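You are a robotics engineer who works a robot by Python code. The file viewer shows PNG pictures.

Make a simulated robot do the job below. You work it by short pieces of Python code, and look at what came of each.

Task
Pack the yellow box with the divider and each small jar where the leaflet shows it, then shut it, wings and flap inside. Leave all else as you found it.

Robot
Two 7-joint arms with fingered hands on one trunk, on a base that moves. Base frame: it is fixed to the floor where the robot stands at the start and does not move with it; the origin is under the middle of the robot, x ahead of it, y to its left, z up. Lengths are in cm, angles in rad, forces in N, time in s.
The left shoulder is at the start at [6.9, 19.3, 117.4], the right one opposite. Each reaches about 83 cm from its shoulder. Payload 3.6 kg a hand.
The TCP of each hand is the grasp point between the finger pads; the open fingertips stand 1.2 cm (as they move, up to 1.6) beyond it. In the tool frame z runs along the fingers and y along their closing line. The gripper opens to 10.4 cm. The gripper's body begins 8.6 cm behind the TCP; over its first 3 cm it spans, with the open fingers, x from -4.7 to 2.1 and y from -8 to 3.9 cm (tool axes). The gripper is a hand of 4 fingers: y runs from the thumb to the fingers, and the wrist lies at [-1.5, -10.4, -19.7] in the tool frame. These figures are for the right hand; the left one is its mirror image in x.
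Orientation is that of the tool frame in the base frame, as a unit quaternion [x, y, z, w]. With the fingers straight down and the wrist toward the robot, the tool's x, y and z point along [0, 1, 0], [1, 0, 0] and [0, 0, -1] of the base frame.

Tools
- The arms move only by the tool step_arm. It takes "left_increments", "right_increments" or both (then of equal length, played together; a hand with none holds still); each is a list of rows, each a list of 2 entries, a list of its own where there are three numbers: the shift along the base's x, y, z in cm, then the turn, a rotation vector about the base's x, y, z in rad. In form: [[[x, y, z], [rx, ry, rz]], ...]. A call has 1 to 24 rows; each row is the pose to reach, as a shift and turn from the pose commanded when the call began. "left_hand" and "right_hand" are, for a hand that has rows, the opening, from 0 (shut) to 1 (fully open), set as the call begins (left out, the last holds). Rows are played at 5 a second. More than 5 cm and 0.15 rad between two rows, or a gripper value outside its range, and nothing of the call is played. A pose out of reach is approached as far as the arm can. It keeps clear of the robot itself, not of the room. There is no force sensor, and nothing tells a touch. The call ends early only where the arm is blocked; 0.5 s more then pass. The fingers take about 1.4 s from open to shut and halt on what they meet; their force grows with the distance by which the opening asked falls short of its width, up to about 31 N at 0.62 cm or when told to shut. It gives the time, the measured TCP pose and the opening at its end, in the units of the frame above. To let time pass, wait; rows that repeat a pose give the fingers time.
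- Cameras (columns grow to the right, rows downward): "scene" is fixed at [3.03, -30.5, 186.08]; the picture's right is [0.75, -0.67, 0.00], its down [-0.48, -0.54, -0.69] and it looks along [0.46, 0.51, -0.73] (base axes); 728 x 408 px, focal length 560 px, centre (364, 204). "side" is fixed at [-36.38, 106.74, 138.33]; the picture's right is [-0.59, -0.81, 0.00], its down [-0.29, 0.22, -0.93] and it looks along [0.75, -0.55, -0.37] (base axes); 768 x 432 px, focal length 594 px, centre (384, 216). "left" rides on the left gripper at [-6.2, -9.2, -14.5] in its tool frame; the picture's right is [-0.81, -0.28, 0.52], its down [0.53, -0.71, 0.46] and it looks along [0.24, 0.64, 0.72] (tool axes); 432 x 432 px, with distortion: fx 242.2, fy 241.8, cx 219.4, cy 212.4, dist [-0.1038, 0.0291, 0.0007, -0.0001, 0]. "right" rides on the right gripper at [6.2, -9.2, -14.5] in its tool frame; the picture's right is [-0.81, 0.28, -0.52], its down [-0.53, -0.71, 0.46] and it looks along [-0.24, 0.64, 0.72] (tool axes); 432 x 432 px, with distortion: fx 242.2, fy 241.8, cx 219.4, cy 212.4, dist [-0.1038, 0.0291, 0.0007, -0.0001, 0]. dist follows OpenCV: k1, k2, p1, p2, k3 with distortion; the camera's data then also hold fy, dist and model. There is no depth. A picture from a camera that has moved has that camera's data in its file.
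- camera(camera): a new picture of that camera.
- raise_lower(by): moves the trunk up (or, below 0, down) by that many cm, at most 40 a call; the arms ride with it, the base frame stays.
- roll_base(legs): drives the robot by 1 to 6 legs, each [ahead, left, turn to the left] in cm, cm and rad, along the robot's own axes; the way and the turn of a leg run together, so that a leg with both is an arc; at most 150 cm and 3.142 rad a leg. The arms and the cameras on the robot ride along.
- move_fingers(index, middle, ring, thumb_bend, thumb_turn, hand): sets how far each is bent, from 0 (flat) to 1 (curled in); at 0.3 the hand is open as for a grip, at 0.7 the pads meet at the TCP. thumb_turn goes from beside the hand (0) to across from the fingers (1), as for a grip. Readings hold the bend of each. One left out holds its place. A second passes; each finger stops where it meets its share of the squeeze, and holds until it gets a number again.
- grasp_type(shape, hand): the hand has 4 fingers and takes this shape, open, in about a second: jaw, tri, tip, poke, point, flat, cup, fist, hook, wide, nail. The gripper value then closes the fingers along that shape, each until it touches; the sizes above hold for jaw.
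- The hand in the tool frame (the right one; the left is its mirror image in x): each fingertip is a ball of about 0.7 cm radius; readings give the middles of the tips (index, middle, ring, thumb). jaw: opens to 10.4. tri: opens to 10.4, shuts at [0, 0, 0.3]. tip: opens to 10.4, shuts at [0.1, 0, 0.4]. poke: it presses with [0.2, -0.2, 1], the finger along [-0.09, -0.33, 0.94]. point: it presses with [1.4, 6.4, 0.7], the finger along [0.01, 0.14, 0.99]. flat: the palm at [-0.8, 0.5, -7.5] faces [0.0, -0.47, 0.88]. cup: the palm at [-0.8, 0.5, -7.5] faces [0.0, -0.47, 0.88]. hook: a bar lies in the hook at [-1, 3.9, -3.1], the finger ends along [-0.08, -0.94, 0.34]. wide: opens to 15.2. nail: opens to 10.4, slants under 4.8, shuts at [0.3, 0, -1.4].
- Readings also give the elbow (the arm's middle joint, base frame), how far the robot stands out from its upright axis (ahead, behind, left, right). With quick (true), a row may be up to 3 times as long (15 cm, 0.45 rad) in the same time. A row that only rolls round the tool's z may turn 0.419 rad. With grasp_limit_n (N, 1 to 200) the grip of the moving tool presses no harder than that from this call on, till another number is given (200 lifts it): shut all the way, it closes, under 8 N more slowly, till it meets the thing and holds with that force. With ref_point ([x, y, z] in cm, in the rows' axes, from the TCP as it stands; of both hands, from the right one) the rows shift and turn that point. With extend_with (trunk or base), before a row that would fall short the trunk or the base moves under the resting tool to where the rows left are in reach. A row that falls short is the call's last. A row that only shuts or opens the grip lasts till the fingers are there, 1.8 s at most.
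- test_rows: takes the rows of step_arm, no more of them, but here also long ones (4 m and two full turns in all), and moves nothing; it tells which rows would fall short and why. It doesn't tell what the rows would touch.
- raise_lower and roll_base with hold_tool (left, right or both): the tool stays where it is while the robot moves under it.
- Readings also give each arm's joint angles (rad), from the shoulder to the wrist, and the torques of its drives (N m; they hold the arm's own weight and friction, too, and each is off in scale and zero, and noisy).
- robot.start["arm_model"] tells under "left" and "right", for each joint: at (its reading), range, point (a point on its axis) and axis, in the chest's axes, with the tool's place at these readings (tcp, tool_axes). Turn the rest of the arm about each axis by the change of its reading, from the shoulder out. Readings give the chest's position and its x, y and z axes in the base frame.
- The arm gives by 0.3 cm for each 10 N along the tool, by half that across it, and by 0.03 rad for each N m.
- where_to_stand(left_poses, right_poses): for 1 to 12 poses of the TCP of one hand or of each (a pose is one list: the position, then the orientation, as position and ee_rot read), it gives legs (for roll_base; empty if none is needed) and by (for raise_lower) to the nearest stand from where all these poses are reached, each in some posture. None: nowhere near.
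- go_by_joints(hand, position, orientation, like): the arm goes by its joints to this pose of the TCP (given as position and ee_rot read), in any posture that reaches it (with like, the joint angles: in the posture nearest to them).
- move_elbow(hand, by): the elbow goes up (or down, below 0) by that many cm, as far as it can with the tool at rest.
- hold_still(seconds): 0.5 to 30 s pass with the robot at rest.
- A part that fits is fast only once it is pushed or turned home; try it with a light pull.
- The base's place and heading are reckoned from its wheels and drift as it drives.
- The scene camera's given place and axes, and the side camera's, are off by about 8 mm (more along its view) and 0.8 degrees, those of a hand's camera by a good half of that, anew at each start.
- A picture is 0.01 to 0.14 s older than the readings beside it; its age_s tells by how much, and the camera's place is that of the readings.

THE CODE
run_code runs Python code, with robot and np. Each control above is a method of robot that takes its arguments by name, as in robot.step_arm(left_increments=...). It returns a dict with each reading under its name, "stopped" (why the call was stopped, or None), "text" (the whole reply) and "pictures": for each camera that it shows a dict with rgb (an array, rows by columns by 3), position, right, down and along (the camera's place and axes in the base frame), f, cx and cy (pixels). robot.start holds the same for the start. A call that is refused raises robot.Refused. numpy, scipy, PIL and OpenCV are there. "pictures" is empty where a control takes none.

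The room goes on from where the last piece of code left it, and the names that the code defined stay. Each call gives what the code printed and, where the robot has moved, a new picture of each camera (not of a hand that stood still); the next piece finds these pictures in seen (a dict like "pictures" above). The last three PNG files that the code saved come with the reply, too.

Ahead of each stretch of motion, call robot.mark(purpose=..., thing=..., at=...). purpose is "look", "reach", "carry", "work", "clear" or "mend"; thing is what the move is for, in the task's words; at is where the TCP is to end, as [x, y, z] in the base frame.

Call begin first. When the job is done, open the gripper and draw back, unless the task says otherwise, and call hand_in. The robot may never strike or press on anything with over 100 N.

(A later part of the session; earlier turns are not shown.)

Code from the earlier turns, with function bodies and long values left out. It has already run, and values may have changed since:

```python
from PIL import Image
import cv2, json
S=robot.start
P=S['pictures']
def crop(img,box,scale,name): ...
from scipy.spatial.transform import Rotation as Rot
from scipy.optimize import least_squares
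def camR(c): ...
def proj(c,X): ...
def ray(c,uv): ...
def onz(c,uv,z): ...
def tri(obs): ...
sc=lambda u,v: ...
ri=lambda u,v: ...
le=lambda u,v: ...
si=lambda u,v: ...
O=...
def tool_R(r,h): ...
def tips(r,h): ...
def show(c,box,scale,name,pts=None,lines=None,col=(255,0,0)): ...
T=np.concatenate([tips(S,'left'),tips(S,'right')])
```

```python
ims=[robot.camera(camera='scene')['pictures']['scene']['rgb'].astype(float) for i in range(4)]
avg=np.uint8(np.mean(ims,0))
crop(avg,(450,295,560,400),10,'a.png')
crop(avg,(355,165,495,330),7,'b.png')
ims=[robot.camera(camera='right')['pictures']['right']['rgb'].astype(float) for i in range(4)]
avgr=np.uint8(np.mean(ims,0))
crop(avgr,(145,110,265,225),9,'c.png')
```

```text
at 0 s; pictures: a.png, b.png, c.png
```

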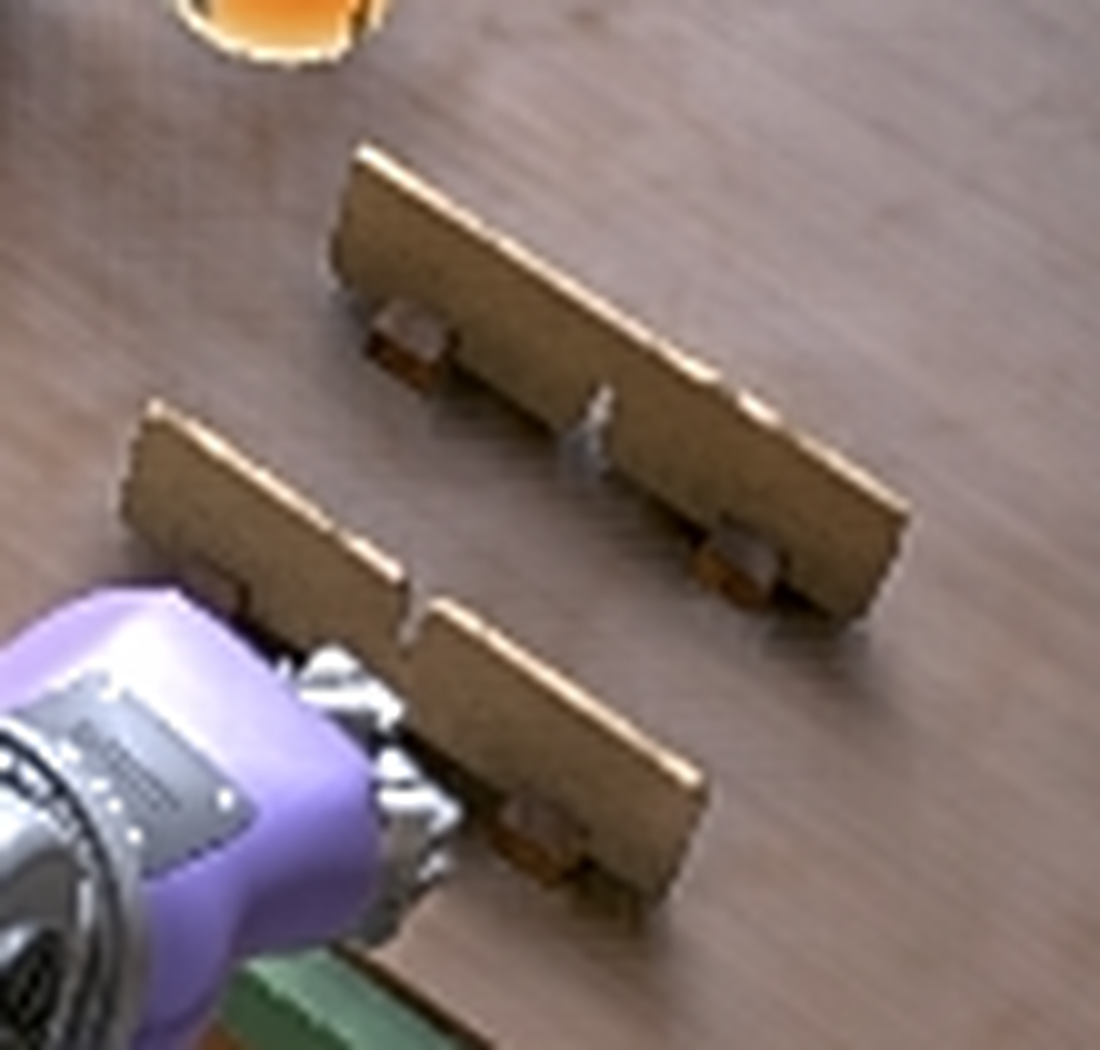

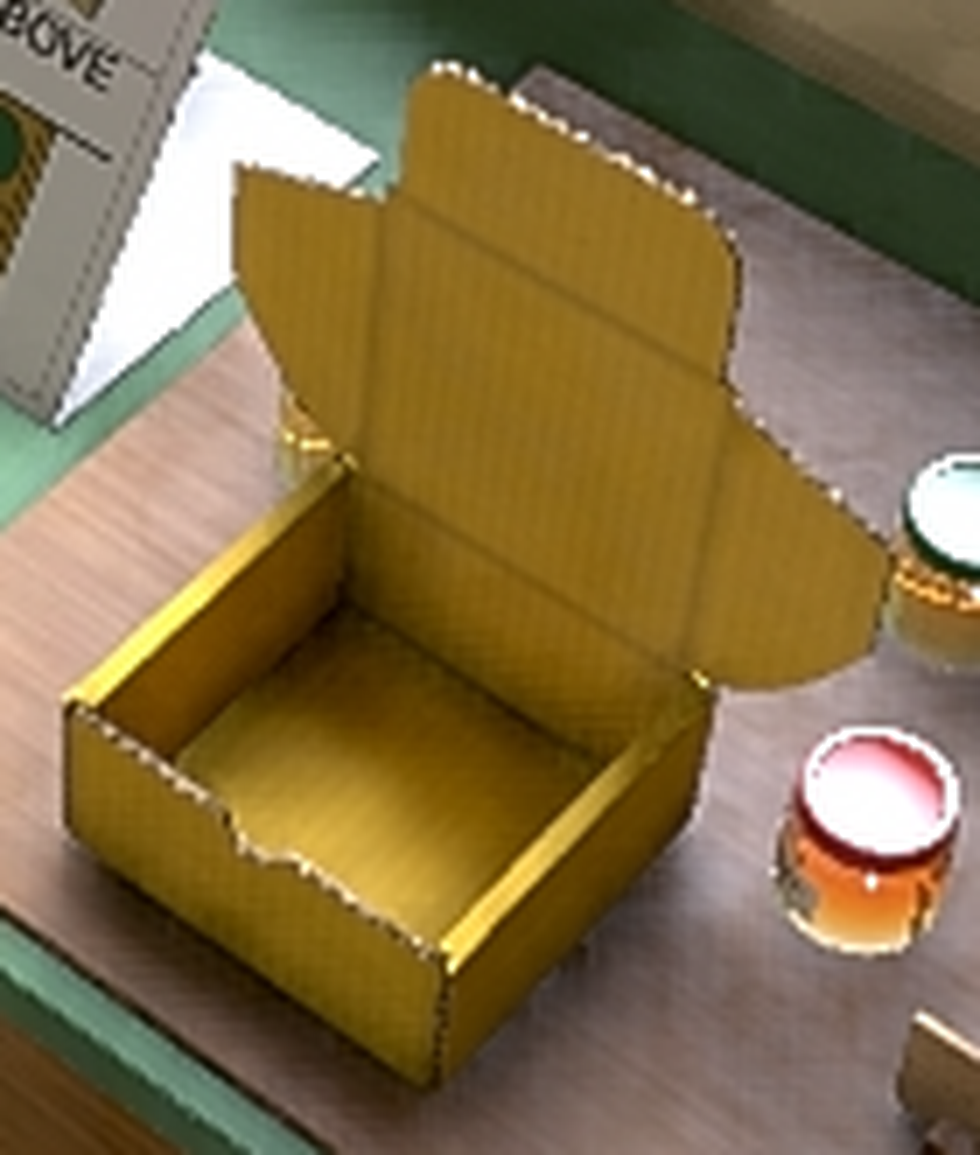

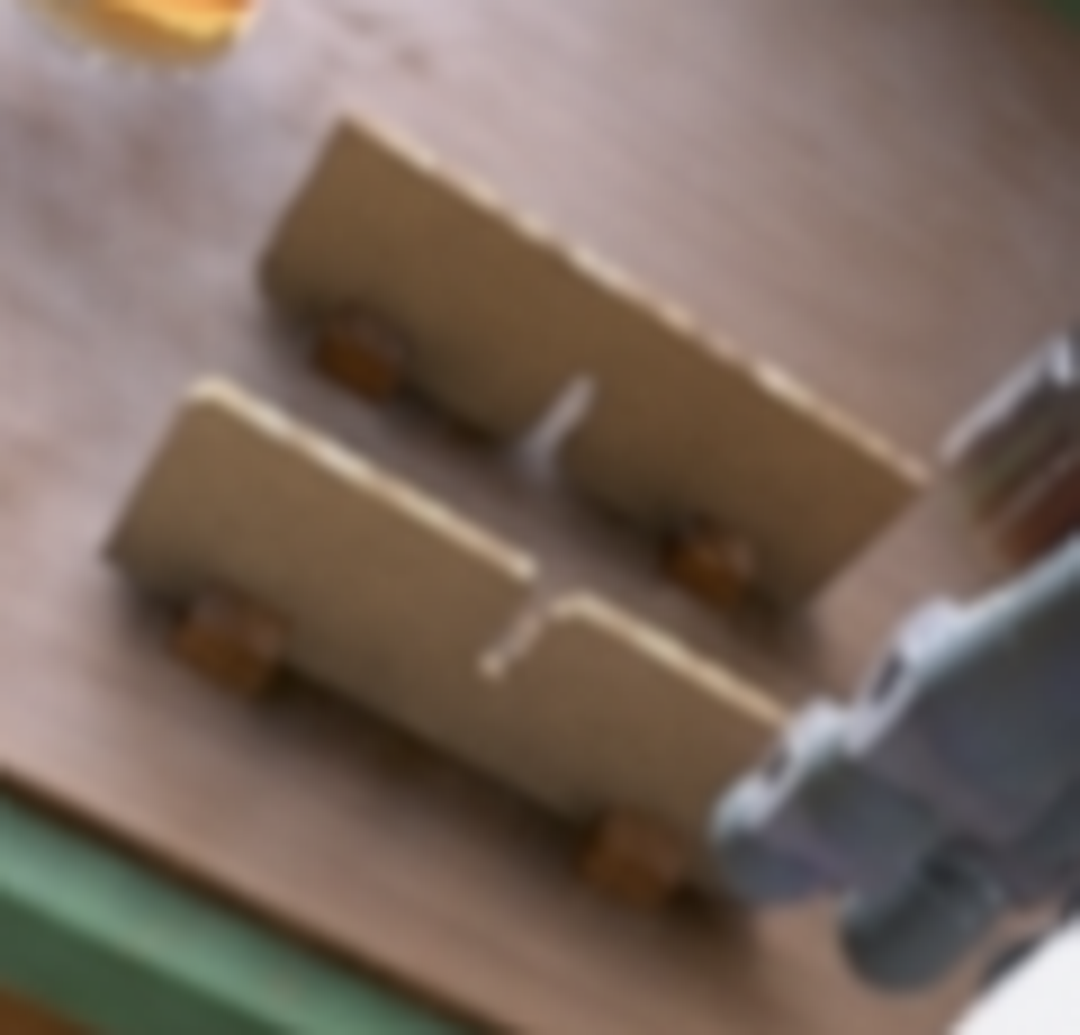

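```python
def fix(c,e):
    c2=dict(c);R=camR(c)
    R2=Rot.from_rotvec(e[:3]).as_matrix()@R
    c2['right'],c2['down'],c2['along']=R2
    c2['position']=np.array(c['position'])+np.array(e[3:6])@R
    return c2
def Rz(a): return Rot.from_rotvec([0,0,a]).as_matrix()
def px(box,s): return lambda u,v:np.array([box[0]+u/s,box[1]+v/s])
OBS=[]  # (camname, camdict, uv, key, sigma)
def add(name,c,f,d,sig=0.8):
    for k,uv in d.items(): OBS.append((name,c,f(*uv),k,sig))
add('scene',P['scene'],px((355,165),7),dict(FLt=(65,702),FLb=(66,833),FRt=(447,968),FRb=(436,1090),BRt=(715,690),BRb=(697,822),BLt=(335,460),inBL=(345,600),lidTL=(388,192),lidTR=(730,390),wingL=(235,165),wingR=(893,553),matBL=(537,63)),0.6)
add('scene',P['scene'],px((450,295),10),dict(farTL=(360,148),farTR=(912,518),nearTL=(152,403),nearTR=(708,782),nearslot=(420,592),nearBL=(120,518),nearBR=(660,905),farBL=(330,270),farBR=(860,622)),0.5)
add('scene',P['scene'],px((340,160),4),dict(red=(562,472),green=(620,312),black=(968,700),matBR=(1177,510)),0.6)
add('right',P['right'],px((145,110),9),dict(farTL=(345,115),farTR=(935,478),nearTL=(198,385),nearslot=(552,587),nearBL=(103,557),farBL=(255,280),farBR=(812,612)),0.7)
add('right',P['right'],px((0,0),4),dict(FRt=(352,392),FRb=(330,555),BRt=(550,232),BRb=(505,372),inBL=(180,190),red=(672,335)),1.0)
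add('left',P['left'],px((150,0),4),dict(FLt=(560,728),FLb=(618,842),FRt=(988,405),FRb=(982,570),BLt=(355,530),inBR=(692,432),lidTL=(185,203),wingL=(88,405),matFL=(440,1097),matBL=(105,548),farTL=(997,180),farBL=(998,283),red=(775,211),white=(270,561)),0.8)
add('side',P['side'],px((330,110),5),dict(FLt=(510,638),FLb=(505,775),BLt=(293,555),BLb=(293,688),FRb=(718,688),matFL=(398,888),matFR=(1140,549),lidTL=(322,278),wingL=(220,365),white=(185,566)),0.6)
TL=tips(S,'left');TR=tips(S,'right')
add('side',P['side'],px((380,130),5),{tuple(TL[2]):(109,420),tuple(TL[1]):(146,423),tuple(TL[0]):(181,410),tuple(TL[3]):(362,502),tuple(TR[0]):(860,302)},1.0)
add('right',P['right'],px((150,150),5),{tuple(TR[0]):(400,272),tuple(TR[1]):(475,320),tuple(TR[3]):(207,945)},2.5)
add('left',P['left'],px((130,150),5),{tuple(TL[0]):(378,250),tuple(TL[1]):(298,300),tuple(TL[3]):(590,980)},2.5)
par0=dict(z0=79,bx=62.6,by=19.7,ba=0.12,W=15.5,D=13.7,H=7.2,tw=1.0,nx=60,ny=-6,na=0.1,fx=68,fy=-5,fa=0.1,L=13,SH=4.2,JH=6)
free0=dict(lidTL=[68,27,99.5],lidTR=[70,13,99.5],wingL=[67,33,97],wingR=[70,7,97],matBL=[90,40],matBR=[90,-20],matFL=[51,36],matFR=[55,-25],red=[72,7],green=[82,11],black=[78,-20],white=[73,32])
def model(p,fr):
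    M={}
    B=lambda x,y,z:np.array([p['bx'],p['by'],p['z0']])+Rz(p['ba'])@[x,y,z]
    for a,sx in(('F',-1),('B',1)):
        for b,sy in(('L',1),('R',-1)):
            M[a+b+'t']=B(sx*p['D']/2,sy*p['W']/2,p['H']);M[a+b+'b']=B(sx*p['D']/2,sy*p['W']/2,0)
            M['in'+a+b]=B(sx*(p['D']/2-.3),sy*(p['W']/2-p['tw']),0.3)
    for n,k in(('near','n'),('far','f')):
        Q=lambda y,z:np.array([p[k+'x'],p[k+'y'],p['z0']])+Rz(p[k+'a'])@[0,y,z]
        M[n+'TL']=Q(p['L']/2,p['SH']);M[n+'TR']=Q(-p['L']/2,p['SH']);M[n+'BL']=Q(p['L']/2,0);M[n+'BR']=Q(-p['L']/2,0);M[n+'slot']=Q(0,p['SH'])
    for k,v in fr.items():
        M[k]=np.array(v) if len(v)==3 else np.array([v[0],v[1],p['z0']+(0 if k.startswith('mat') else p['JH'])])
    return M
CN=['scene','side','left','right']
def unpack(x):
    E={n:x[6*i:6*i+6] for i,n in enumerate(CN)};i=24
    p=dict(zip(par0,x[i:i+len(par0)]));i+=len(par0);fr={}
    for k,v in free0.items(): fr[k]=x[i:i+len(v)];i+=len(v)
    return E,p,fr
def res(x,verbose=False):
    E,p,fr=unpack(x);M=model(p,fr);r=[]
    for n,c,uv,k,s in OBS:
        X=M[k] if isinstance(k,str) else np.array(k)
        d=proj(fix(c,E[n]),X)[0]-uv;r+=list(d/s)
        if verbose and np.abs(d).max()>1.5*s: print(n,k if isinstance(k,str) else 'tip',d)
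    for n in CN:
        g=1 if n in('scene','side') else 0.55
        r+=list(E[n][:3]/(0.012*g))+list(E[n][3:]/(np.array([.7,.7,1.1])*g))
    return np.array(r)
x0=np.concatenate([np.zeros(24),list(par0.values())]+[np.array(v,float) for v in free0.values()])
sol=least_squares(res,x0,loss='soft_l1',f_scale=2)
res(sol.x,True)
E,p,fr=unpack(sol.x);sd=np.sqrt(np.diag(np.linalg.inv(sol.jac.T@sol.jac)));Es,ps,frs=unpack(sd)
for n in CN: print(n,np.degrees(E[n][:3]),E[n][3:])
print({k:(round(v,3),round(ps[k],3)) for k,v in p.items()});print(fr)
```

```text
scene FRb [-0.46  0.93]
scene BRb [-1.03  0.05]
scene BLt [ 0.84 -0.99]
scene nearTR [-0.13  0.8 ]
scene nearBR [ 0.16 -0.92]
right inBL [ 0.06 -1.72]
side FLb [-0.46  1.24]
side matFL [ 0.43 -1.28]
code6:58: RuntimeWarning: invalid value encountered in sqrt
  E,p,fr=unpack(sol.x);sd=np.sqrt(np.diag(np.linalg.inv(sol.jac.T@sol.jac)));Es,ps,frs=unpack(sd)
scene [-0.66 -0.48 -0.36] [ 0.32 -0.03  1.4 ]
side [-0.11  0.18  0.04] [ 0.03 -0.37 -0.14]
left [-0.28 -0.52 -0.14] [0.06 0.21 0.68]
right [-0.48  0.36  0.06] [ 0.13  0.09 -0.7 ]
{'z0': (np.float64(78.926), np.float64(0.174)), 'bx': (np.float64(63.544), np.float64(0.175)), 'by': (np.float64(19.797), np.float64(0.116)), 'ba': (np.float64(0.113), np.float64(0.005)), 'W': (np.float64(15.215), np.float64(0.095)), 'D': (np.float64(13.97), np.float64(0.11)), 'H': (np.float64(7.088), np.float64(0.085)), 'tw': (np.float64(0.978), np.float64(0.112)), 'nx': (np.float64(60.933), np.float64(0.195)), 'ny': (np.float64(-5.674), np.float64(0.162)), 'na': (np.float64(0.119), np.float64(0.011)), 'fx': (np.float64(68.942), np.float64(0.222)), 'fy': (np.float64(-4.772), np.float64(0.172)), 'fa': (np.float64(0.112), np.float64(0.01)), 'L': (np.float64(13.008), np.float64(0.09)), 'SH': (np.float64(4.466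), np.float64(0.08)), 'JH': (np.float64(5.784), np.float64(0.135))}
{'lidTL': array([69.34, 26.88, 99.49]), 'lidTR': array([ 64.78,  10.21, 107.37]), 'wingL': array([68.82, 32.93, 96.72]), 'wingR': array([ 61.06,   2.22, 110.64]), 'matBL': array([94.61, 41.63]), 'matBR': array([101.12, -15.89]), 'matFL': array([50.94, 36.33]), 'matFR': array([ 57.15, -19.98]), 'red': array([72.9,  7.5]), 'green': array([84.57, 12.65]), 'black': array([ 77.15, -15.55]), 'white': array([73.54, 31.83])}
at 0 s; pictures: none, as the robot has not moved
```

```python
C={n:fix(P[n],E[n]) for n in CN}
sa=px((245,45),6);sb=px((115,135),5)
print('leaf TR',tri([(C['scene'],sa(957,428)),(C['side'],sb(968,42))]))
print('leaf TL',tri([(C['scene'],sa(229,48)),(C['side'],sb(47,226))]))
print('leaf BR',tri([(C['scene'],sa(707,1086)),(C['side'],sb(1180,655))]))
print('leaf BL',onz(C['side'],sb(305,990),78.5))
print('sill',tri([(C['scene'],px((340,160),4)(1026,172)),(C['right'],np.array([1047/4,133/4]))]))
print('table FL',onz(C['side'],(226,381),78.5),'FR',onz(C['side'],(562,220),78.5),'BR',onz(C['scene'],(652,273),78.5))
B0=np.array([p['bx'],p['by'],p['z0']]);RB=Rz(p['ba'])
tob=lambda X:(np.array(X)-B0)@RB
def onplane(c,uv,X0,n):
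    o,d=ray(c,uv);return o+d*((np.array(X0)-o)@n)/(d@n)
f=px((355,165),7)
for nm,uv in dict(TL=(388,192),TR=(730,390),hL=(362,470),hR=(682,660),wl=(235,165),wl2=(237,280),wr=(893,553),wr2=(875,640),wr3=(810,680),wr4=(750,692),f1=(445,63),f2=(690,197),fl=(408,110),frr=(740,265)).items():
    print(nm,tob(onplane(C['scene'],f(*uv),B0+RB@[6.7,0,0],RB[:,0])))
for k in ['red','green','black','white']: print(k,tob([*fr[k],p['z0']]))
AM=S['arm_model']
def fk(h,q,full=False):
    m=AM[h];R=np.eye(3);t=np.zeros(3);pts=[]
    for i in range(7):
        a=np.array(m['axis'][i]);a/=np.linalg.norm(a);c=np.array(m['point'][i])
        pts.append(R@c+t)
        Ri=Rot.from_rotvec(a*(q[i]-m['at'][i])).as_matrix()
        t=t+R@(c-Ri@c);R=R@Ri
    X=R@np.array(m['tcp'])+t;Rt=R@np.array(m['tool_axes']).T
    return (X,Rt,pts) if full else (X,Rt)
for h in('left','right'):
    X,Rt,pts=fk(h,S[h+'_joint angles'],True);A=np.array(S['chest axes']).T;c=np.array(S['chest position'])
    print(A@X+c,[A@q+c for q in pts])
```

```text
leaf TR (array([ 82.38,  41.99, 104.56]), [array([-0.1,  0.9]), array([-0.5, -0.7])])
leaf TL (array([ 78.05,  83.67, 104.62]), [array([0. , 0.4]), array([-0.3, -0.5])])
leaf BR (array([67.76, 40.44, 78.34]), [array([-0.1,  0.5]), array([-0.4, -0.4])])
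leaf BL [62.82 82.23 78.5 ]
sill (array([103.9 ,   0.25,  92.59]), [array([0.1, 0.1]), array([-0.1, -0.2])])
table FL [43.71 80.28 78.5 ] FR [ 57.08 -21.65  78.5 ] BR [108.46 -16.51  78.5 ]
TL [ 6.7   6.42 20.46]
TR [ 6.7  -6.33 20.6 ]
hL [6.7  6.5  7.31]
hR [ 6.7  -6.39  7.89]
wl [ 6.7  12.44 17.73]
wl2 [ 6.7  12.13 12.6 ]
wr [  6.7  -12.46  17.97]
wr2 [  6.7  -12.55  13.99]
wr3 [  6.7  -10.8   10.57]
wr4 [ 6.7  -8.91  8.38]
f1 [ 6.7   4.78 26.91]
f2 [ 6.7  -3.98 27.08]
fl [ 6.7   5.95 24.26]
frr [ 6.7  -5.92 25.62]
red [  7.91 -13.28   0.  ]
green [20.08 -9.48  0.  ]
black [  9.52 -36.66   0.  ]
white [11.29 10.83  0.  ]
[46.31 34.6  95.15] [array([  6.93,  12.48, 117.42]), array([  6.93,  19.28, 117.42]), array([  8.32,  25.74, 110.79]), array([14.25, 41.27, 96.33]), array([ 22.44,  40.93, 101.48]), array([ 35.87,  36.09, 114.88]), array([ 39.18,  36.09, 110.49])]
[44.41 -8.18 92.2 ] [array([  6.93, -12.44, 117.42]), array([  6.93, -19.24, 117.42]), array([  9.69, -18.93, 108.48]), array([ 18.73, -17.18,  88.46]), array([ 25.24, -14.25,  94.98]), array([ 33.94,  -9.67, 111.92]), array([ 37.25,  -9.67, 107.53])]
at 0 s; pictures: none, as the robot has not moved
```

```python
RD=np.array([[0,1,0],[1,0,0],[0,0,-1.]]).T
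def ori(yaw,ty=0,tx=0):
    # yaw about base z; then ty about the tool's y (closing line), tx about the tool's x
    return Rz(yaw)@RD@Rot.from_rotvec([0,ty,0]).as_matrix()@Rot.from_rotvec([tx,0,0]).as_matrix()
quat=lambda R:Rot.from_matrix(R).as_quat()
CA=np.array(S['chest axes']).T;CP=np.array(S['chest position'])
def swivels(h,X,R,cp,ca):
    # closed form by numeric refinement from several seeds
    Xc=ca.T@(np.array(X)-cp);Rc=ca.T@R
    rg=np.array(AM[h]['range']);out=[]
    for seed in ([.7,.3,0,1.8,0,-1.5,0],[.7,.8,.3*(1 if h=='left' else -1),1.8,.8*(1 if h=='left' else -1),-1.4,0],[.7,1.3,.8*(1 if h=='left' else -1),1.5,1.2*(1 if h=='left' else -1),-1.2,0]):
        def f(q):
            x,r=fk(h,q);return np.concatenate([x-Xc,20*Rot.from_matrix(r@Rc.T).as_rotvec(),0.02*(q-np.array(seed))])
        s=least_squares(f,np.array(seed,float),bounds=(rg[:,0]+.02,rg[:,1]-.02),max_nfev=40)
        e=np.linalg.norm(s.fun[:6])
        out.append((e,s.x,ca@fk(h,s.x,True)[2][3]+cp))
    return out
ba=p['ba'];Bw=lambda u,v,z:B0+RB@[u,v,z]
d=np.radians
poses=[('right','s1',[60.9,-5.7,82.4],ori(ba)),('right','s1up',[60.9,-5.7,92],ori(ba)),('right','s1box',Bw(0,0,13),ori(ba)),('right','s1in',Bw(0,0,3.8),ori(ba)),
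('right','s2box',Bw(0,0,13),ori(ba+d(90))),('right','s2in',Bw(0,0,3.8),ori(ba+d(90))),
('right','green',[84.6,12.65,84.4],ori(ba+d(60),d(-15))),('right','greenin',Bw(3.3,-3.3,5.8),ori(ba+d(45),d(-20))),('right','greenup',Bw(3.3,-3.3,14),ori(ba+d(45),d(-20))),
('right','black',[77.15,-15.55,84.4],ori(ba+d(45))),('right','redin',Bw(-3.3,3.3,5.8),ori(ba+d(45))),
('left','white',[73.5,31.8,84.4],ori(ba-d(60),d(15))),('left','whitein',Bw(3.3,3.3,5.8),ori(ba-d(45),d(20))),('left','whiteup',Bw(3.3,3.3,14),ori(ba-d(45),d(20)))]
print(ori(ba+d(45),d(-20)))
for base in ([18,3,0],[20,8,0.0]):
    print(base)
    cp=np.array([base[0],base[1],0])+Rz(base[2])@CP;ca=Rz(base[2])@CA
    for h,n,X,R in poses:
        o=swivels(h,X,R,cp,ca);print(n,[round(a[0],2) for a in o],o[1][1],o[1][2])
print(robot.where_to_stand(right_poses=[list(map(float,X))+list(map(float,quat(R))) for h,n,X,R in poses if h=='right'],left_poses=[list(map(float,X))+list(map(float,quat(R))) for h,n,X,R in poses if h=='left'])['text'])
```

```text
[[-0.74  0.62  0.27]
 [ 0.59  0.78 -0.21]
 [-0.34  0.   -0.94]]
[18, 3, 0]
s1 [np.float64(0.0), np.float64(0.0), np.float64(0.0)] [ 0.6   0.29 -0.49  2.26  0.04 -1.63  0.48] [ 31.05 -23.96  87.67]
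s1up [np.float64(0.0), np.float64(0.0), np.float64(0.0)] [ 0.86  0.27 -0.48  2.39  0.18 -1.99  0.52] [ 38.51 -23.18  90.04]
s1box [np.float64(0.0), np.float64(0.0), np.float64(0.0)] [ 1.61 -0.08 -1.35  1.69  0.48 -1.78  1.37] [ 53.07 -10.96 104.68]
s1in [np.float64(0.0), np.float64(0.0), np.float64(0.0)] [ 1.18 -0.13 -1.17  1.59  0.02 -1.66  1.09] [45.36 -9.57 94.61]
s2box [np.float64(0.0), np.float64(0.0), np.float64(0.0)] [ 1.44 -0.04 -0.91  1.44  1.14 -1.48 -0.56] [ 51.34 -12.79 100.9 ]
s2in [np.float64(0.0), np.float64(0.0), np.float64(0.0)] [ 1.3  -0.03 -0.96  1.32  1.06 -1.33 -0.71] [ 48.75 -12.91  97.32]
green [np.float64(0.0), np.float64(0.0), np.float64(0.0)] [ 1.54 -0.09 -0.87  0.78  0.84 -0.97 -0.65] [ 52.8  -11.23 103.99]
greenin [np.float64(0.0), np.float64(0.0), np.float64(0.0)] [ 1.27  0.03 -1.16  1.67  0.24 -1.41  0.26] [ 47.85 -14.5   96.12]
greenup [np.float64(0.0), np.float64(0.0), np.float64(0.0)] [ 1.45  0.02 -1.13  1.76  0.4  -1.58  0.3 ] [ 51.3  -14.07 100.62]
black [np.float64(0.0), np.float64(0.0), np.float64(0.0)] [ 1.11  0.38 -0.21  1.41  0.9  -1.47 -0.69] [ 44.33 -27.37  95.47]
redin [np.float64(0.0), np.float64(0.0), np.float64(0.0)] [ 1.26 -0.01 -1.19  1.7   0.48 -1.36  0.47] [ 47.68 -13.25  96.08]
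white [np.float64(0.0), np.float64(0.0), np.float64(0.0)] [ 0.86  0.66 -0.13  1.67  0.99 -1.31 -0.83] [36.84 41.03 95.32]
whitein [np.float64(0.0), np.float64(0.0), np.float64(0.0)] [ 0.66  0.61 -0.28  2.17  0.49 -1.37 -0.21] [32.23 39.58 92.34]
whiteup [np.float64(0.0), np.float64(0.0), np.float64(0.0)] [ 0.86  0.65 -0.26  2.27  0.63 -1.61 -0.13] [36.82 40.58 94.94]
[20, 8, 0.0]
s1 [np.float64(0.0), np.float64(0.0), np.float64(0.0)] [ 0.49  0.43 -0.37  2.36  0.16 -1.58  0.46] [ 29.87 -23.29  88.64]
s1up [np.float64(0.11), np.float64(0.11), np.float64(0.11)] [ 0.77  0.41 -0.34  2.49  0.33 -1.96  0.52] [ 37.73 -22.85  90.39]
s1box [np.float64(0.0), np.float64(0.0), np.float64(0.0)] [ 1.34 -0.01 -1.14  1.92  0.24 -1.95  1.15] [51.33 -8.31 97.98]
s1in [np.float64(0.0), np.float64(0.0), np.float64(0.0)] [ 1.15  0.04 -1.2   1.82  0.07 -1.73  1.13] [47.21 -9.73 93.57]
s2box [np.float64(0.0), np.float64(0.0), np.float64(0.0)] [ 1.26  0.   -0.72  1.66  1.03 -1.68 -0.58] [50.34 -9.41 96.66]
s2in [np.float64(0.0), np.float64(0.0), np.float64(0.0)] [ 1.22  0.13 -0.93  1.55  1.08 -1.38 -0.67] [ 49.32 -12.88  95.55]
green [np.float64(0.0), np.float64(0.0), np.float64(0.0)] [ 1.4   0.07 -0.77  1.09  0.77 -1.1  -0.62] [ 53.11 -11.29 100.2 ]
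greenin [np.float64(0.0), np.float64(0.0), np.float64(0.0)] [ 1.17  0.17 -1.1   1.88  0.23 -1.47  0.22] [ 47.86 -13.89  94.25]
greenup [np.float64(0.0), np.float64(0.0), np.float64(0.0)] [ 1.34  0.13 -1.05  1.97  0.38 -1.66  0.25] [ 51.57 -12.89  98.12]
black [np.float64(0.0), np.float64(0.0), np.float64(0.0)] [ 1.06  0.55 -0.24  1.46  1.06 -1.43 -0.7 ] [ 44.02 -27.03  96.43]
redin [np.float64(0.0), np.float64(0.0), np.float64(0.0)] [ 1.15  0.12 -1.12  1.92  0.45 -1.44  0.42] [ 47.34 -12.28  93.66]
white [np.float64(0.0), np.float64(0.0), np.float64(0.0)] [ 0.82  0.63 -0.19  1.83  0.9  -1.32 -0.67] [38.   45.11 94.16]
whitein [np.float64(0.0), np.float64(0.0), np.float64(0.0)] [ 0.68  0.54 -0.41  2.25  0.34 -1.46 -0.11] [34.85 42.28 91.08]
whiteup [np.float64(0.0), np.float64(0.0), np.float64(0.0)] [ 0.91  0.59 -0.43  2.35  0.52 -1.7   0.  ] [40.47 43.61 94.36]
legs: [[15.0, 7.5, 0.0]]
by: -20.0
at 0 s; pictures: scene, side
```

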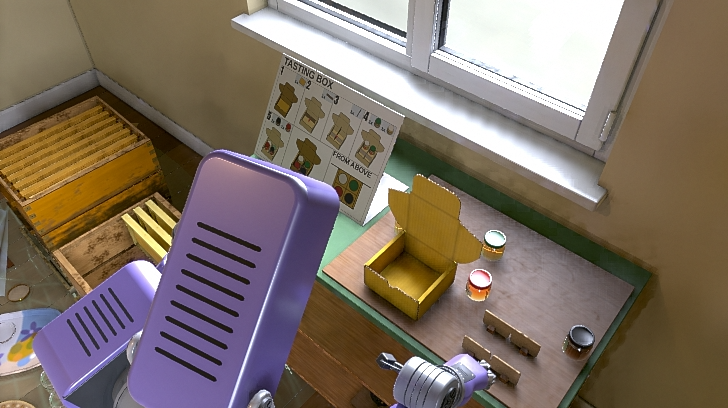

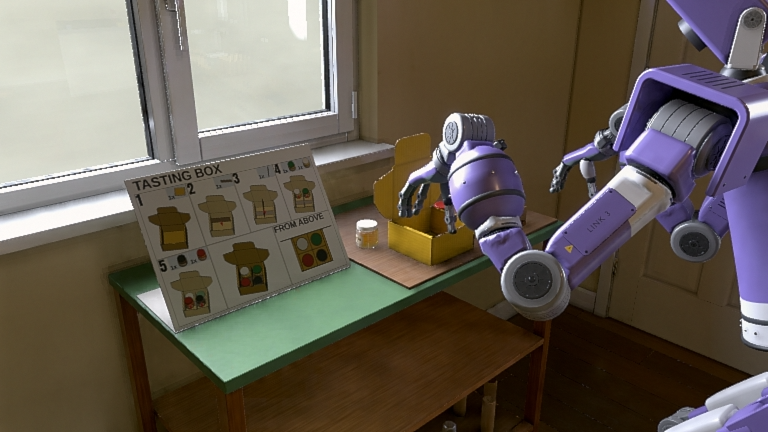

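```python
robot.mark(purpose='reach',thing='divider strip with the slot up',at=[62.4,-0.1,92.2])
r=robot.roll_base(legs=[[18,8,0]])
print(r['text'])
```

```text
time_s: 1.9
left_position: [64.04, 42.45, 95.04]
left_ee_rot: [0.707, 0.708, 0.0, 0.0]
left_finger_gap: 10.38
left_shape: jaw
left_bend: [0.3, 0.3, 0.3, 0.3, 0.97]
left_fingertips: [[-0.57, 5.79, 0.19], [1.06, 5.94, 0.51], [2.81, 6.02, -0.07], [0.05, -5.85, 0.16]]
left_joint angles: [0.689, 0.761, 0.225, 2.157, 0.789, -1.705, 0.251]
left_joint torques: [6.22, 6.0, 3.64, 2.61, -0.02, 0.64, 0.06]
left_elbow: [32.05, 49.35, 96.26]
right_position: [62.08, -0.35, 92.18]
right_ee_rot: [0.707, 0.707, 0.0, 0.0]
right_finger_gap: 10.35
right_shape: jaw
right_bend: [0.3, 0.3, 0.3, 0.3, 0.97]
right_fingertips: [[0.61, 5.82, 0.33], [-1.06, 5.94, 0.42], [-2.78, 5.87, -0.01], [-0.02, -5.97, 0.22]]
right_joint angles: [0.782, -0.033, -0.361, 2.328, -0.166, -2.007, 0.262]
right_joint torques: [9.24, -1.44, 0.86, 3.57, -0.22, 0.66, 0.04]
right_elbow: [36.12, -9.38, 88.59]
trunk travel left (down, up): [-40.7, 12.9]
robot x, y, heading: [17.66, 7.71, 0.001]
stands out: [53.9, 26.0, 48.6, 26.0]
chest position: [22.79, 7.92, 118.32]
chest axes: [[0.8856, 0.0001, -0.4644], [-0.0002, 1.0, -0.0002], [0.4644, 0.0003, 0.8856]]
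at 2 s; pictures: scene, right, left, side
```

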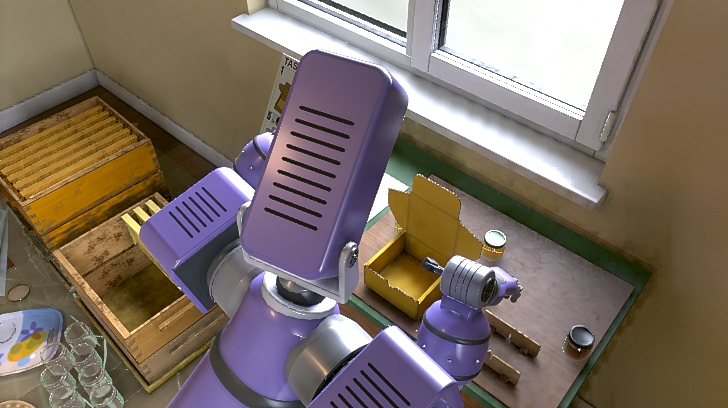

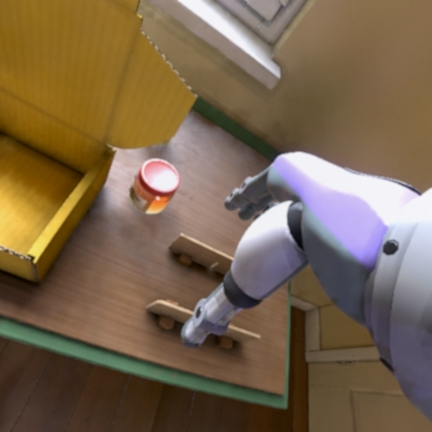

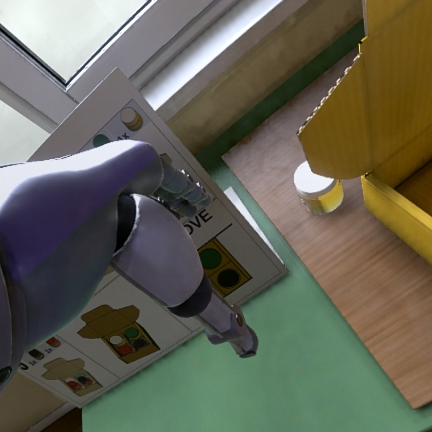

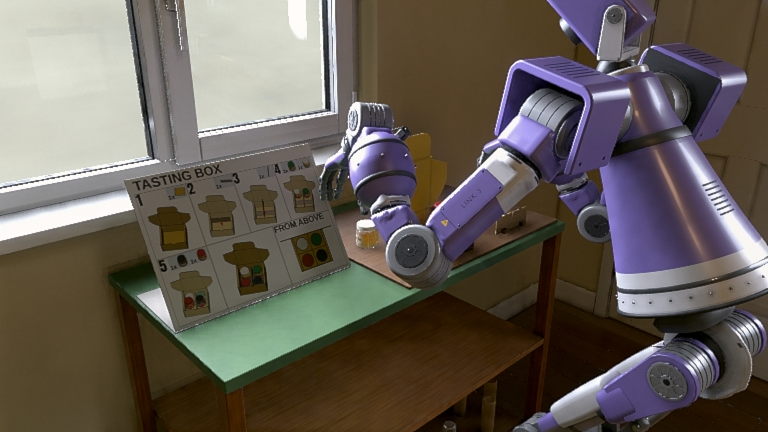

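```python
P1=dict(seen);r1=r
def boxlines(p):
    B=lambda x,y,z:np.array([p['bx'],p['by'],p['z0']])+Rz(p['ba'])@[x,y,z]
    a,b,H,t=p['D']/2,p['W']/2,p['H'],p['tw'];L=[]
    L.append([B(-a,b,H),B(-a,-b,H),B(a,-b,H),B(a,b,H),B(-a,b,H)])
    L.append([B(-a,b,0),B(-a,-b,0),B(a,-b,0),B(a,b,0),B(-a,b,0)])
    for s in(1,-1): L.append([B(-a,s*(b-t),H),B(a,s*(b-t),H)]);L.append([B(-a,s*b,0),B(-a,s*b,H)])
    return L
def striplines(p,k):
    Q=lambda y,z:np.array([p[k+'x'],p[k+'y'],p['z0']])+Rz(p[k+'a'])@[0,y,z]
    l=p['L']/2;h=p['SH']
    return [[Q(l,0),Q(l,h),Q(-l,h),Q(-l,0),Q(l,0)]]
show(fix(P1['right'],E['right']),(130,220,290,370),7,'a.png',lines=striplines(p,'n')+striplines(p,'f'))
show(fix(P1['right'],E['right']),(0,70,210,300),5,'b.png',lines=boxlines(p))
show(fix(P1['left'],E['left']),(210,20,432,420),3,'c.png',lines=boxlines(p))
```

```text
at 2 s; pictures: a.png, b.png, c.png
```

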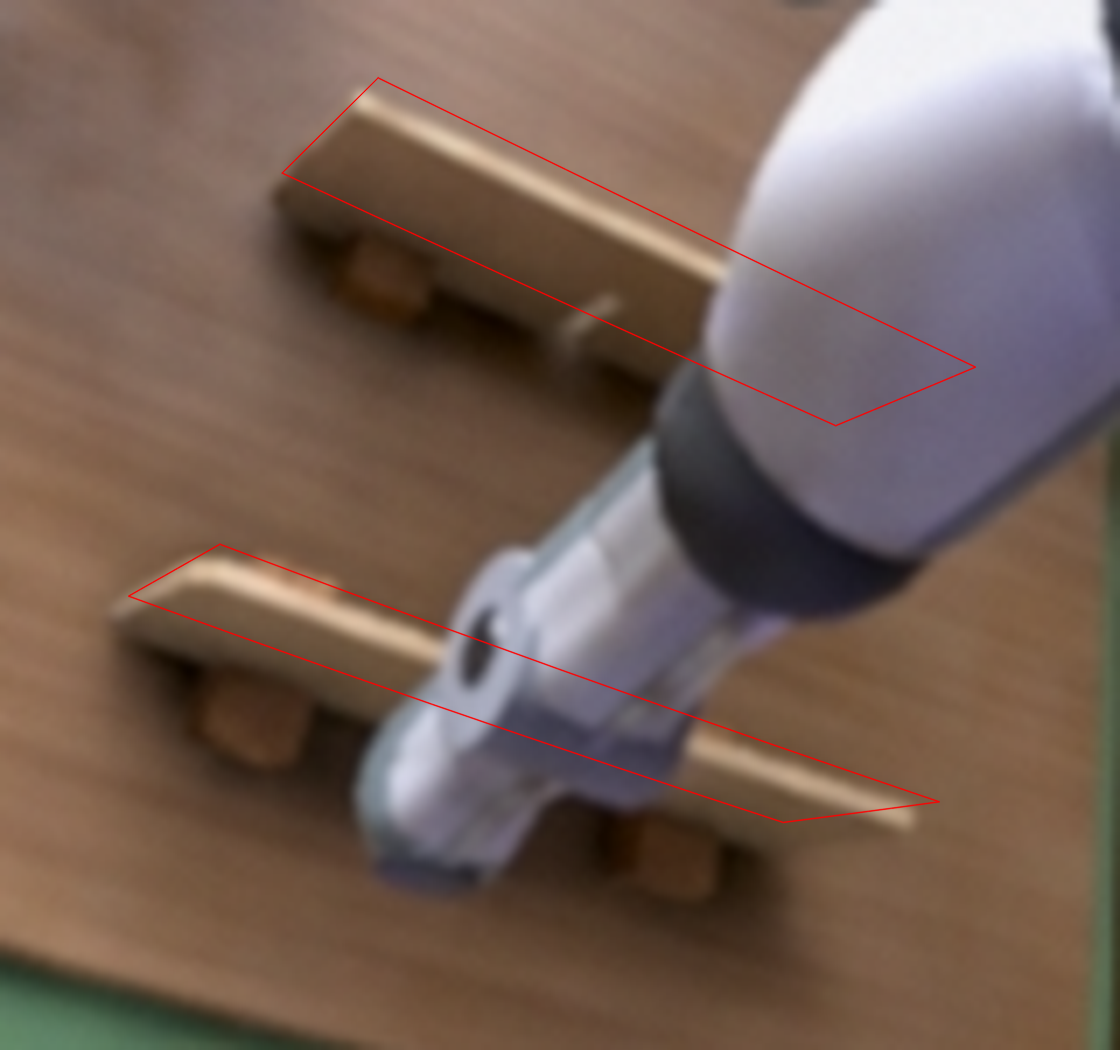

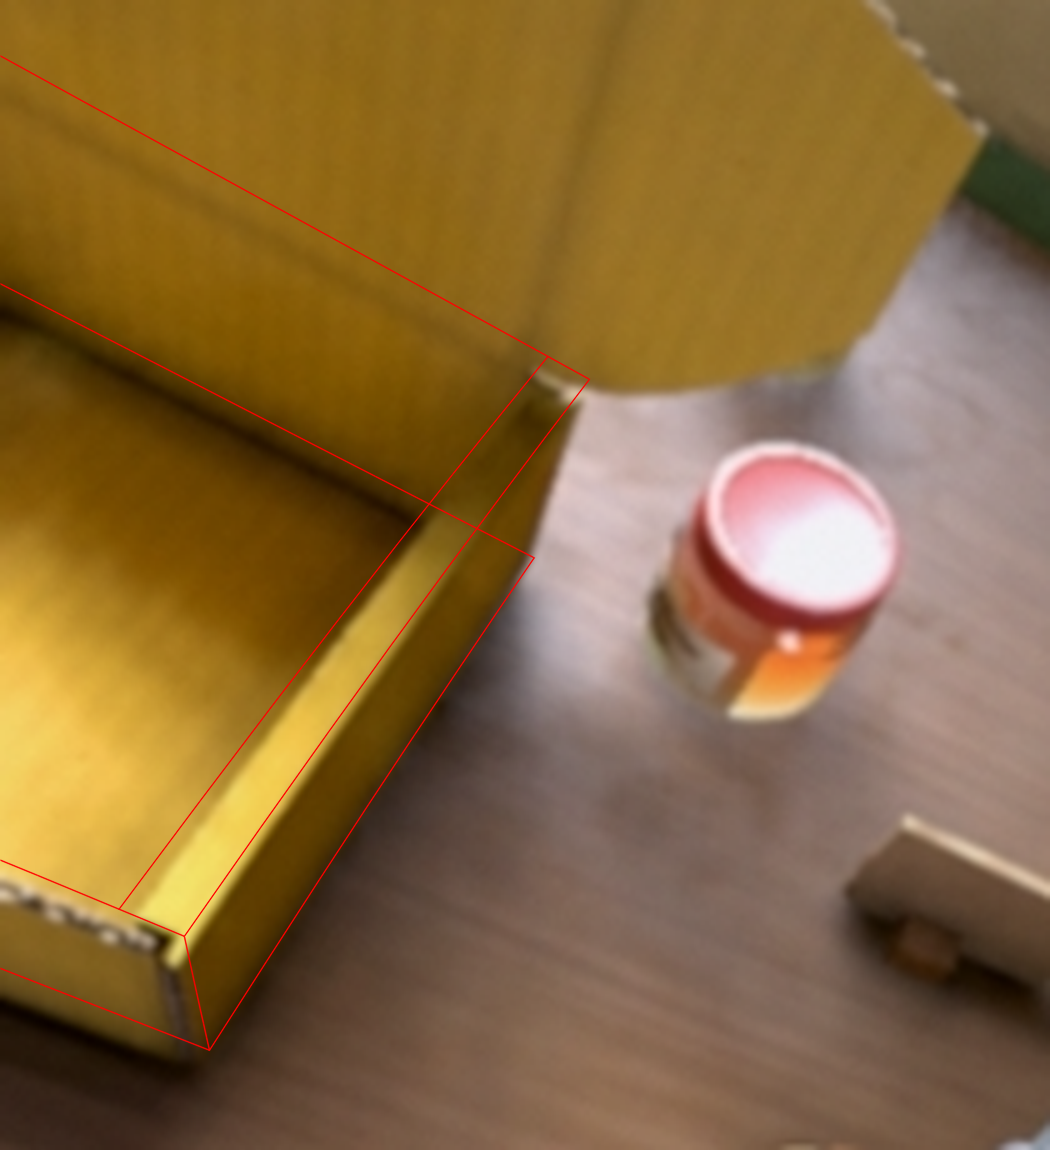

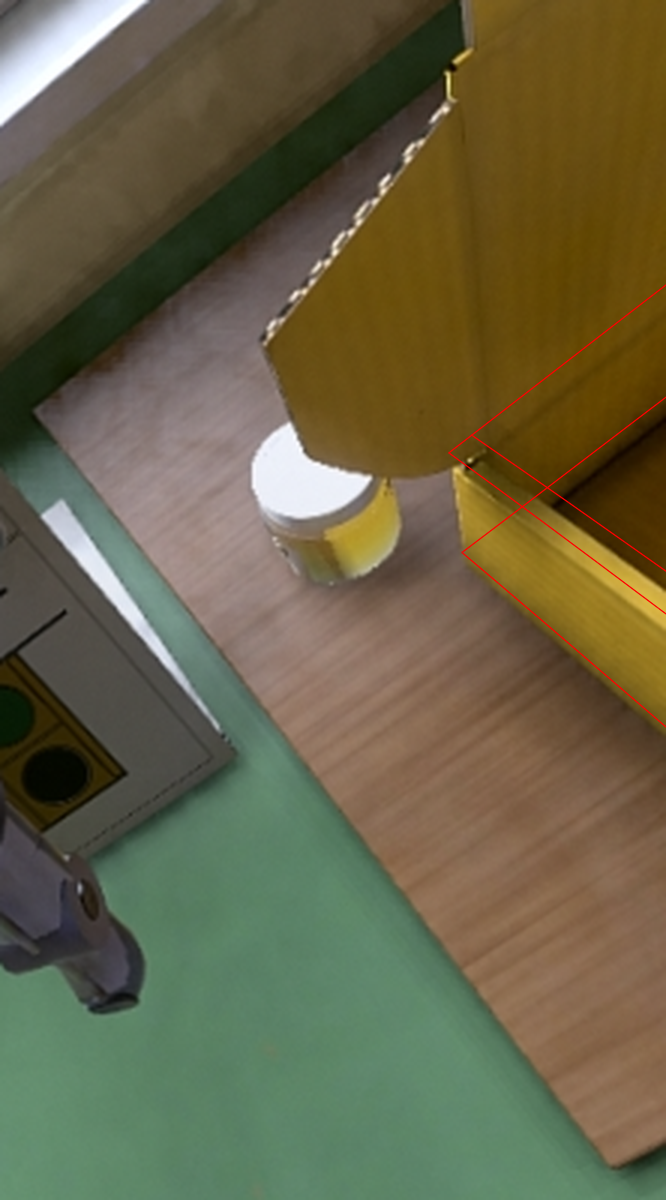

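```python
for c in (P['left'],P['right']): c['old']=True
add('right',P1['right'],px((130,220),7),dict(farTL=(357,96),farBL=(272,200),nearTL=(198,564),nearBL=(112,617),nearTR=(914,821)),0.6)
add('right',P1['right'],px((0,70),5),dict(FRt=(176,968),FRb=(192,1062),BRt=(582,398),wingR=(990,133),red=(801,527)),0.7)
add('left',P1['left'],px((210,20),3),dict(BLt=(453,467),BLb=(464,552),wingL=(262,343),lidTL=(448,68),matBL=(35,410),matFL=(615,1163),white=(315,468)),0.7)
free0['lidTR']=[70.5,13]
free0.pop('lidTR');OBS[:]=[o for o in OBS if not(isinstance(o[3],str) and o[3]=='lidTR')]
def drift(c,dv):
    c2=dict(c);R=Rz(dv[2]);c2['position']=R@np.array(c['position'])+[dv[0],dv[1],0]
    for k in('right','down','along'): c2[k]=R@np.array(c[k])
    return c2
def res(x,verbose=False):
    E,p,fr=unpack(x);M=model(p,fr);r=[];dv=x[-3:]
    for n,c,uv,k,s in OBS:
        X=M[k] if isinstance(k,str) else np.array(k)
        c2=fix(c,E[n])
        if isinstance(k,str) and (c.get('old') or n in('scene','side')): c2=drift(c2,dv)
        d=proj(c2,X)[0]-uv;r+=list(d/s)
        if verbose and np.abs(d).max()>1.5*s: print(n,k if isinstance(k,str) else 'tip',d)
    for n in CN:
        g=1 if n in('scene','side') else 0.55
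        r+=list(E[n][:3]/(0.012*g))+list(E[n][3:]/(np.array([.7,.7,1.1])*g))
    r+=list(dv/[.2,.2,.003])
    return np.array(r)
def solve():
    global E,p,fr,sol,dv
    x0=np.concatenate([np.zeros(24),list(par0.values())]+[np.array(v,float) for v in free0.values()]+[np.zeros(3)])
    sol=least_squares(res,x0,loss='soft_l1',f_scale=2)
    res(sol.x,True);dv=sol.x[-3:]
    E,p,fr=unpack(sol.x);sd=np.sqrt(np.abs(np.diag(np.linalg.pinv(sol.jac.T@sol.jac))));Es,ps,frs=unpack(sd)
    for n in CN: print(n,np.degrees(E[n][:3]),E[n][3:],'sd',np.degrees(Es[n][:3]),Es[n][3:])
    print(', '.join('%s %.3f(%.3f)'%(k,v,ps[k]) for k,v in p.items()));print(fr,dv*[1,1,100])
solve()
```

```text
scene FRb [-0.29  1.  ]
scene BLt [ 0.77 -1.04]
scene nearBR [ 0.1  -1.01]
right FRt [0.86 2.35]
right inBL [ 0.33 -2.59]
left FLt [0.39 1.55]
left wingL [0.84 1.66]
left white [ 0.9  -1.26]
side FLb [-0.58  1.29]
side matFL [ 0.56 -1.16]
side lidTL [-1.15  0.32]
right farBL [-0.72 -1.21]
right FRt [-1.1  -0.82]
right FRb [1.28 0.92]
left BLt [ 0.24 -1.37]
left BLb [0.29 2.33]
scene [-0.47 -0.36 -0.46] [ 0.58 -0.27  1.77] sd [0.22 0.25 0.22] [0.55 0.49 0.47]
side [-0.01  0.02  0.25] [-0.22 -0.49  0.33] sd [0.24 0.23 0.24] [0.49 0.52 0.65]
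left [ 0.11 -0.77 -0.28] [-0.02  0.06  0.54] sd [0.18 0.21 0.18] [0.12 0.12 0.15]
right [0.04 0.31 0.37] [ 0.11 -0.18 -0.89] sd [0.2  0.24 0.19] [0.13 0.12 0.17]
z0 78.917(0.167), bx 63.046(0.117), by 19.809(0.100), ba 0.112(0.004), W 15.255(0.082), D 13.919(0.083), H 7.004(0.078), tw 1.022(0.109), nx 60.449(0.139), ny -5.560(0.157), na 0.119(0.006), fx 68.390(0.159), fy -4.693(0.158), fa 0.116(0.009), L 12.956(0.082), SH 4.469(0.073), JH 5.719(0.130)
{'lidTL': array([69.11, 27.  , 99.29]), 'wingL': array([68.28, 32.97, 96.57]), 'wingR': array([71.16,  8.22, 96.73]), 'matBL': array([93.66, 41.42]), 'matBR': array([100.35, -15.76]), 'matFL': array([50.43, 36.32]), 'matFR': array([ 56.82, -20.06]), 'red': array([72.33,  7.56]), 'green': array([83.95, 12.68]), 'black': array([ 76.61, -15.41]), 'white': array([73.05, 31.66])} [-0.35  0.06  0.02]
at 2 s; pictures: none, as the robot has not moved
```

```python
from scipy.spatial.transform import Slerp
from scipy.interpolate import PchipInterpolator
CMD={h:(np.array(r1[h+'_position'],float),tool_R(r1,h)) for h in('left','right')}
LAST=r1
def setbox():
    global B0,RB,ba
    ba=p['ba'];B0=np.array([p['bx'],p['by'],p['z0']]);RB=Rz(ba)
setbox()
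def Bw(u,v,z): return B0+RB@np.array([u,v,z],float)
def tob(X): return (np.array(X)-B0)@RB
def curve(h,wps,start=None):
    X0,R0=start or CMD[h]
    Xs=[X0]+[np.array(w[0],float) for w in wps];Rs=[R0]+[w[1] for w in wps]
    s=[0]
    for i in range(1,len(Xs)):
        a=Rot.from_matrix(Rs[i]@Rs[i-1].T).magnitude()
        s.append(s[-1]+max(np.linalg.norm(Xs[i]-Xs[i-1]),a*28,1e-3))
    s=np.array(s)
    fx=PchipInterpolator(s,np.array(Xs));fr_=Slerp(s,Rot.from_matrix(np.array(Rs)))
    return s[-1],lambda t:(fx(min(t,1)*s[-1]),fr_(min(t,1)*s[-1]).as_matrix())
def plan(left=None,right=None,step=2.5,n=None,ease=True):
    cs={h:curve(h,w) for h,w in(('left',left),('right',right)) if w}
    if n is None: n=int(np.clip(np.ceil(max(c[0] for c in cs.values())/step),1,24))
    t=np.arange(1,n+1)/n
    if ease and n>2: t=0.65*t+0.35*(3*t*t-2*t**3)
    return {h:[c[1](a) for a in t] for h,c in cs.items()}
def rows(h,path):
    X0,R0=CMD[h]
    return [[[float(a) for a in X-X0],[float(a) for a in Rot.from_matrix(R@R0.T).as_rotvec()]] for X,R in path]
def test(pl):
    print(robot.test_rows(**{h+'_increments':rows(h,pa) for h,pa in pl.items()})['text'])
def report(r,hs=('left','right')):
    print('t',r['time_s'],'stopped',r['stopped'])
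    for h in hs:
        X=np.array(r[h+'_position']);R=tool_R(r,h)
        print(h,X,'box',tob(X),'err',X-CMD[h][0],np.degrees(Rot.from_matrix(R@CMD[h][1].T).as_rotvec()),'gap',r[h+'_finger_gap'],'q',np.array(r[h+'_joint angles']),'elb',r[h+'_elbow'])
        print('   tips',r[h+'_fingertips'],'bend',r[h+'_bend'],'tq',r[h+'_joint torques'])
def play(pl,**kw):
    global LAST
    r=robot.step_arm(**{h+'_increments':rows(h,pa) for h,pa in pl.items()},**kw)
    for h,pa in pl.items(): CMD[h]=pa[-1]
    LAST=r;report(r,list(pl))
    if r['stopped']: print(r['text'])
    return r
def mark(pu,th,X): robot.mark(purpose=pu,thing=th,at=[round(float(a),1) for a in X])
na=0.118
G1=np.array([p['nx'],p['ny'],82.5])+Rz(na)@[0,-1.9,0]
pl=plan(right=[(G1+[0,0,3.5],ori(na))],left=[(Bw(3,22,13),ori(ba-d(72)))],step=3)
test(pl)
```

```text
every row is in reach
left fingertips at the last pose, as now bent (base frame): [[65.3, 36.5, 91.7], [66.9, 37.2, 91.7], [68.5, 37.8, 92.1], [61.1, 47.5, 91.9]]
right fingertips at the last pose, as now bent (base frame): [[66.3, -6.1, 85.7], [66.6, -7.8, 85.6], [66.8, -9.4, 86.0], [54.8, -8.1, 85.8]]
at 2 s; pictures: scene, side
```

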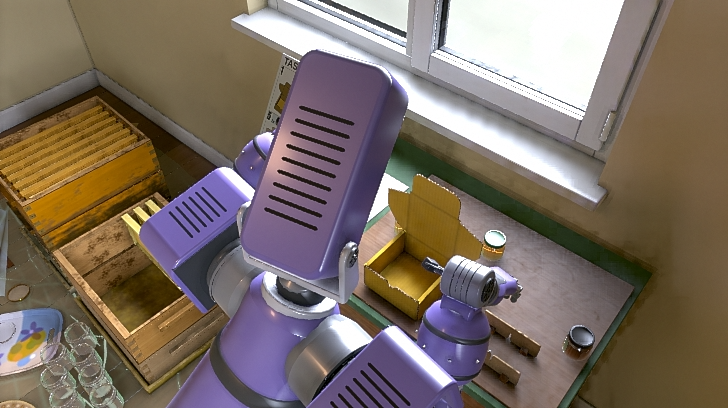

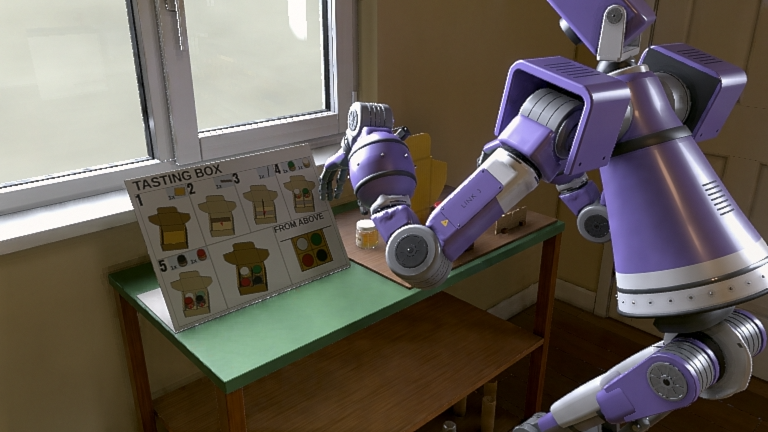

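```python
mark('reach','divider strip with the slot up',G1+[0,0,3.5])
r=play(pl,right_hand=0.22,left_hand=0.7)
```

```text
t 4.6 stopped None
left [63.62 42.06 92.01] box [ 3.06 22.05 13.09] err [0.05 0.05 0.09] [-0.11 -0.02 -0.18] gap 7.04 q [ 0.84  0.85  0.09  1.69  1.45 -1.72 -0.92] elb [34.55, 50.79, 99.24]
   tips [[-0.61, 4.36, 0.42], [1.17, 4.32, 0.42], [2.72, 4.43, -0.02], [0.01, -4.43, 0.29]] bend [0.42, 0.42, 0.42, 0.44, 0.99] tq [7.72, 6.7, 4.06, 2.77, 0.51, 0.37, 0.04]
right [60.66 -7.33 85.95] box [ -5.41 -26.7    7.03] err [-0.01  0.12 -0.05] [-0.16 -0.01 -0.28] gap 2.22 q [ 0.57  0.32 -0.23  2.36  0.21 -1.71  0.3 ] elb [30.59, -20.48, 88.04]
   tips [[0.57, 1.85, 0.38], [-1.13, 1.9, 0.42], [-2.68, 1.86, 0.0], [-0.02, -1.89, 0.31]] bend [0.61, 0.61, 0.61, 0.62, 1.0] tq [7.46, 3.03, 2.54, 4.89, -0.32, 0.76, 0.07]
at 5 s; pictures: scene, right, left, side
```

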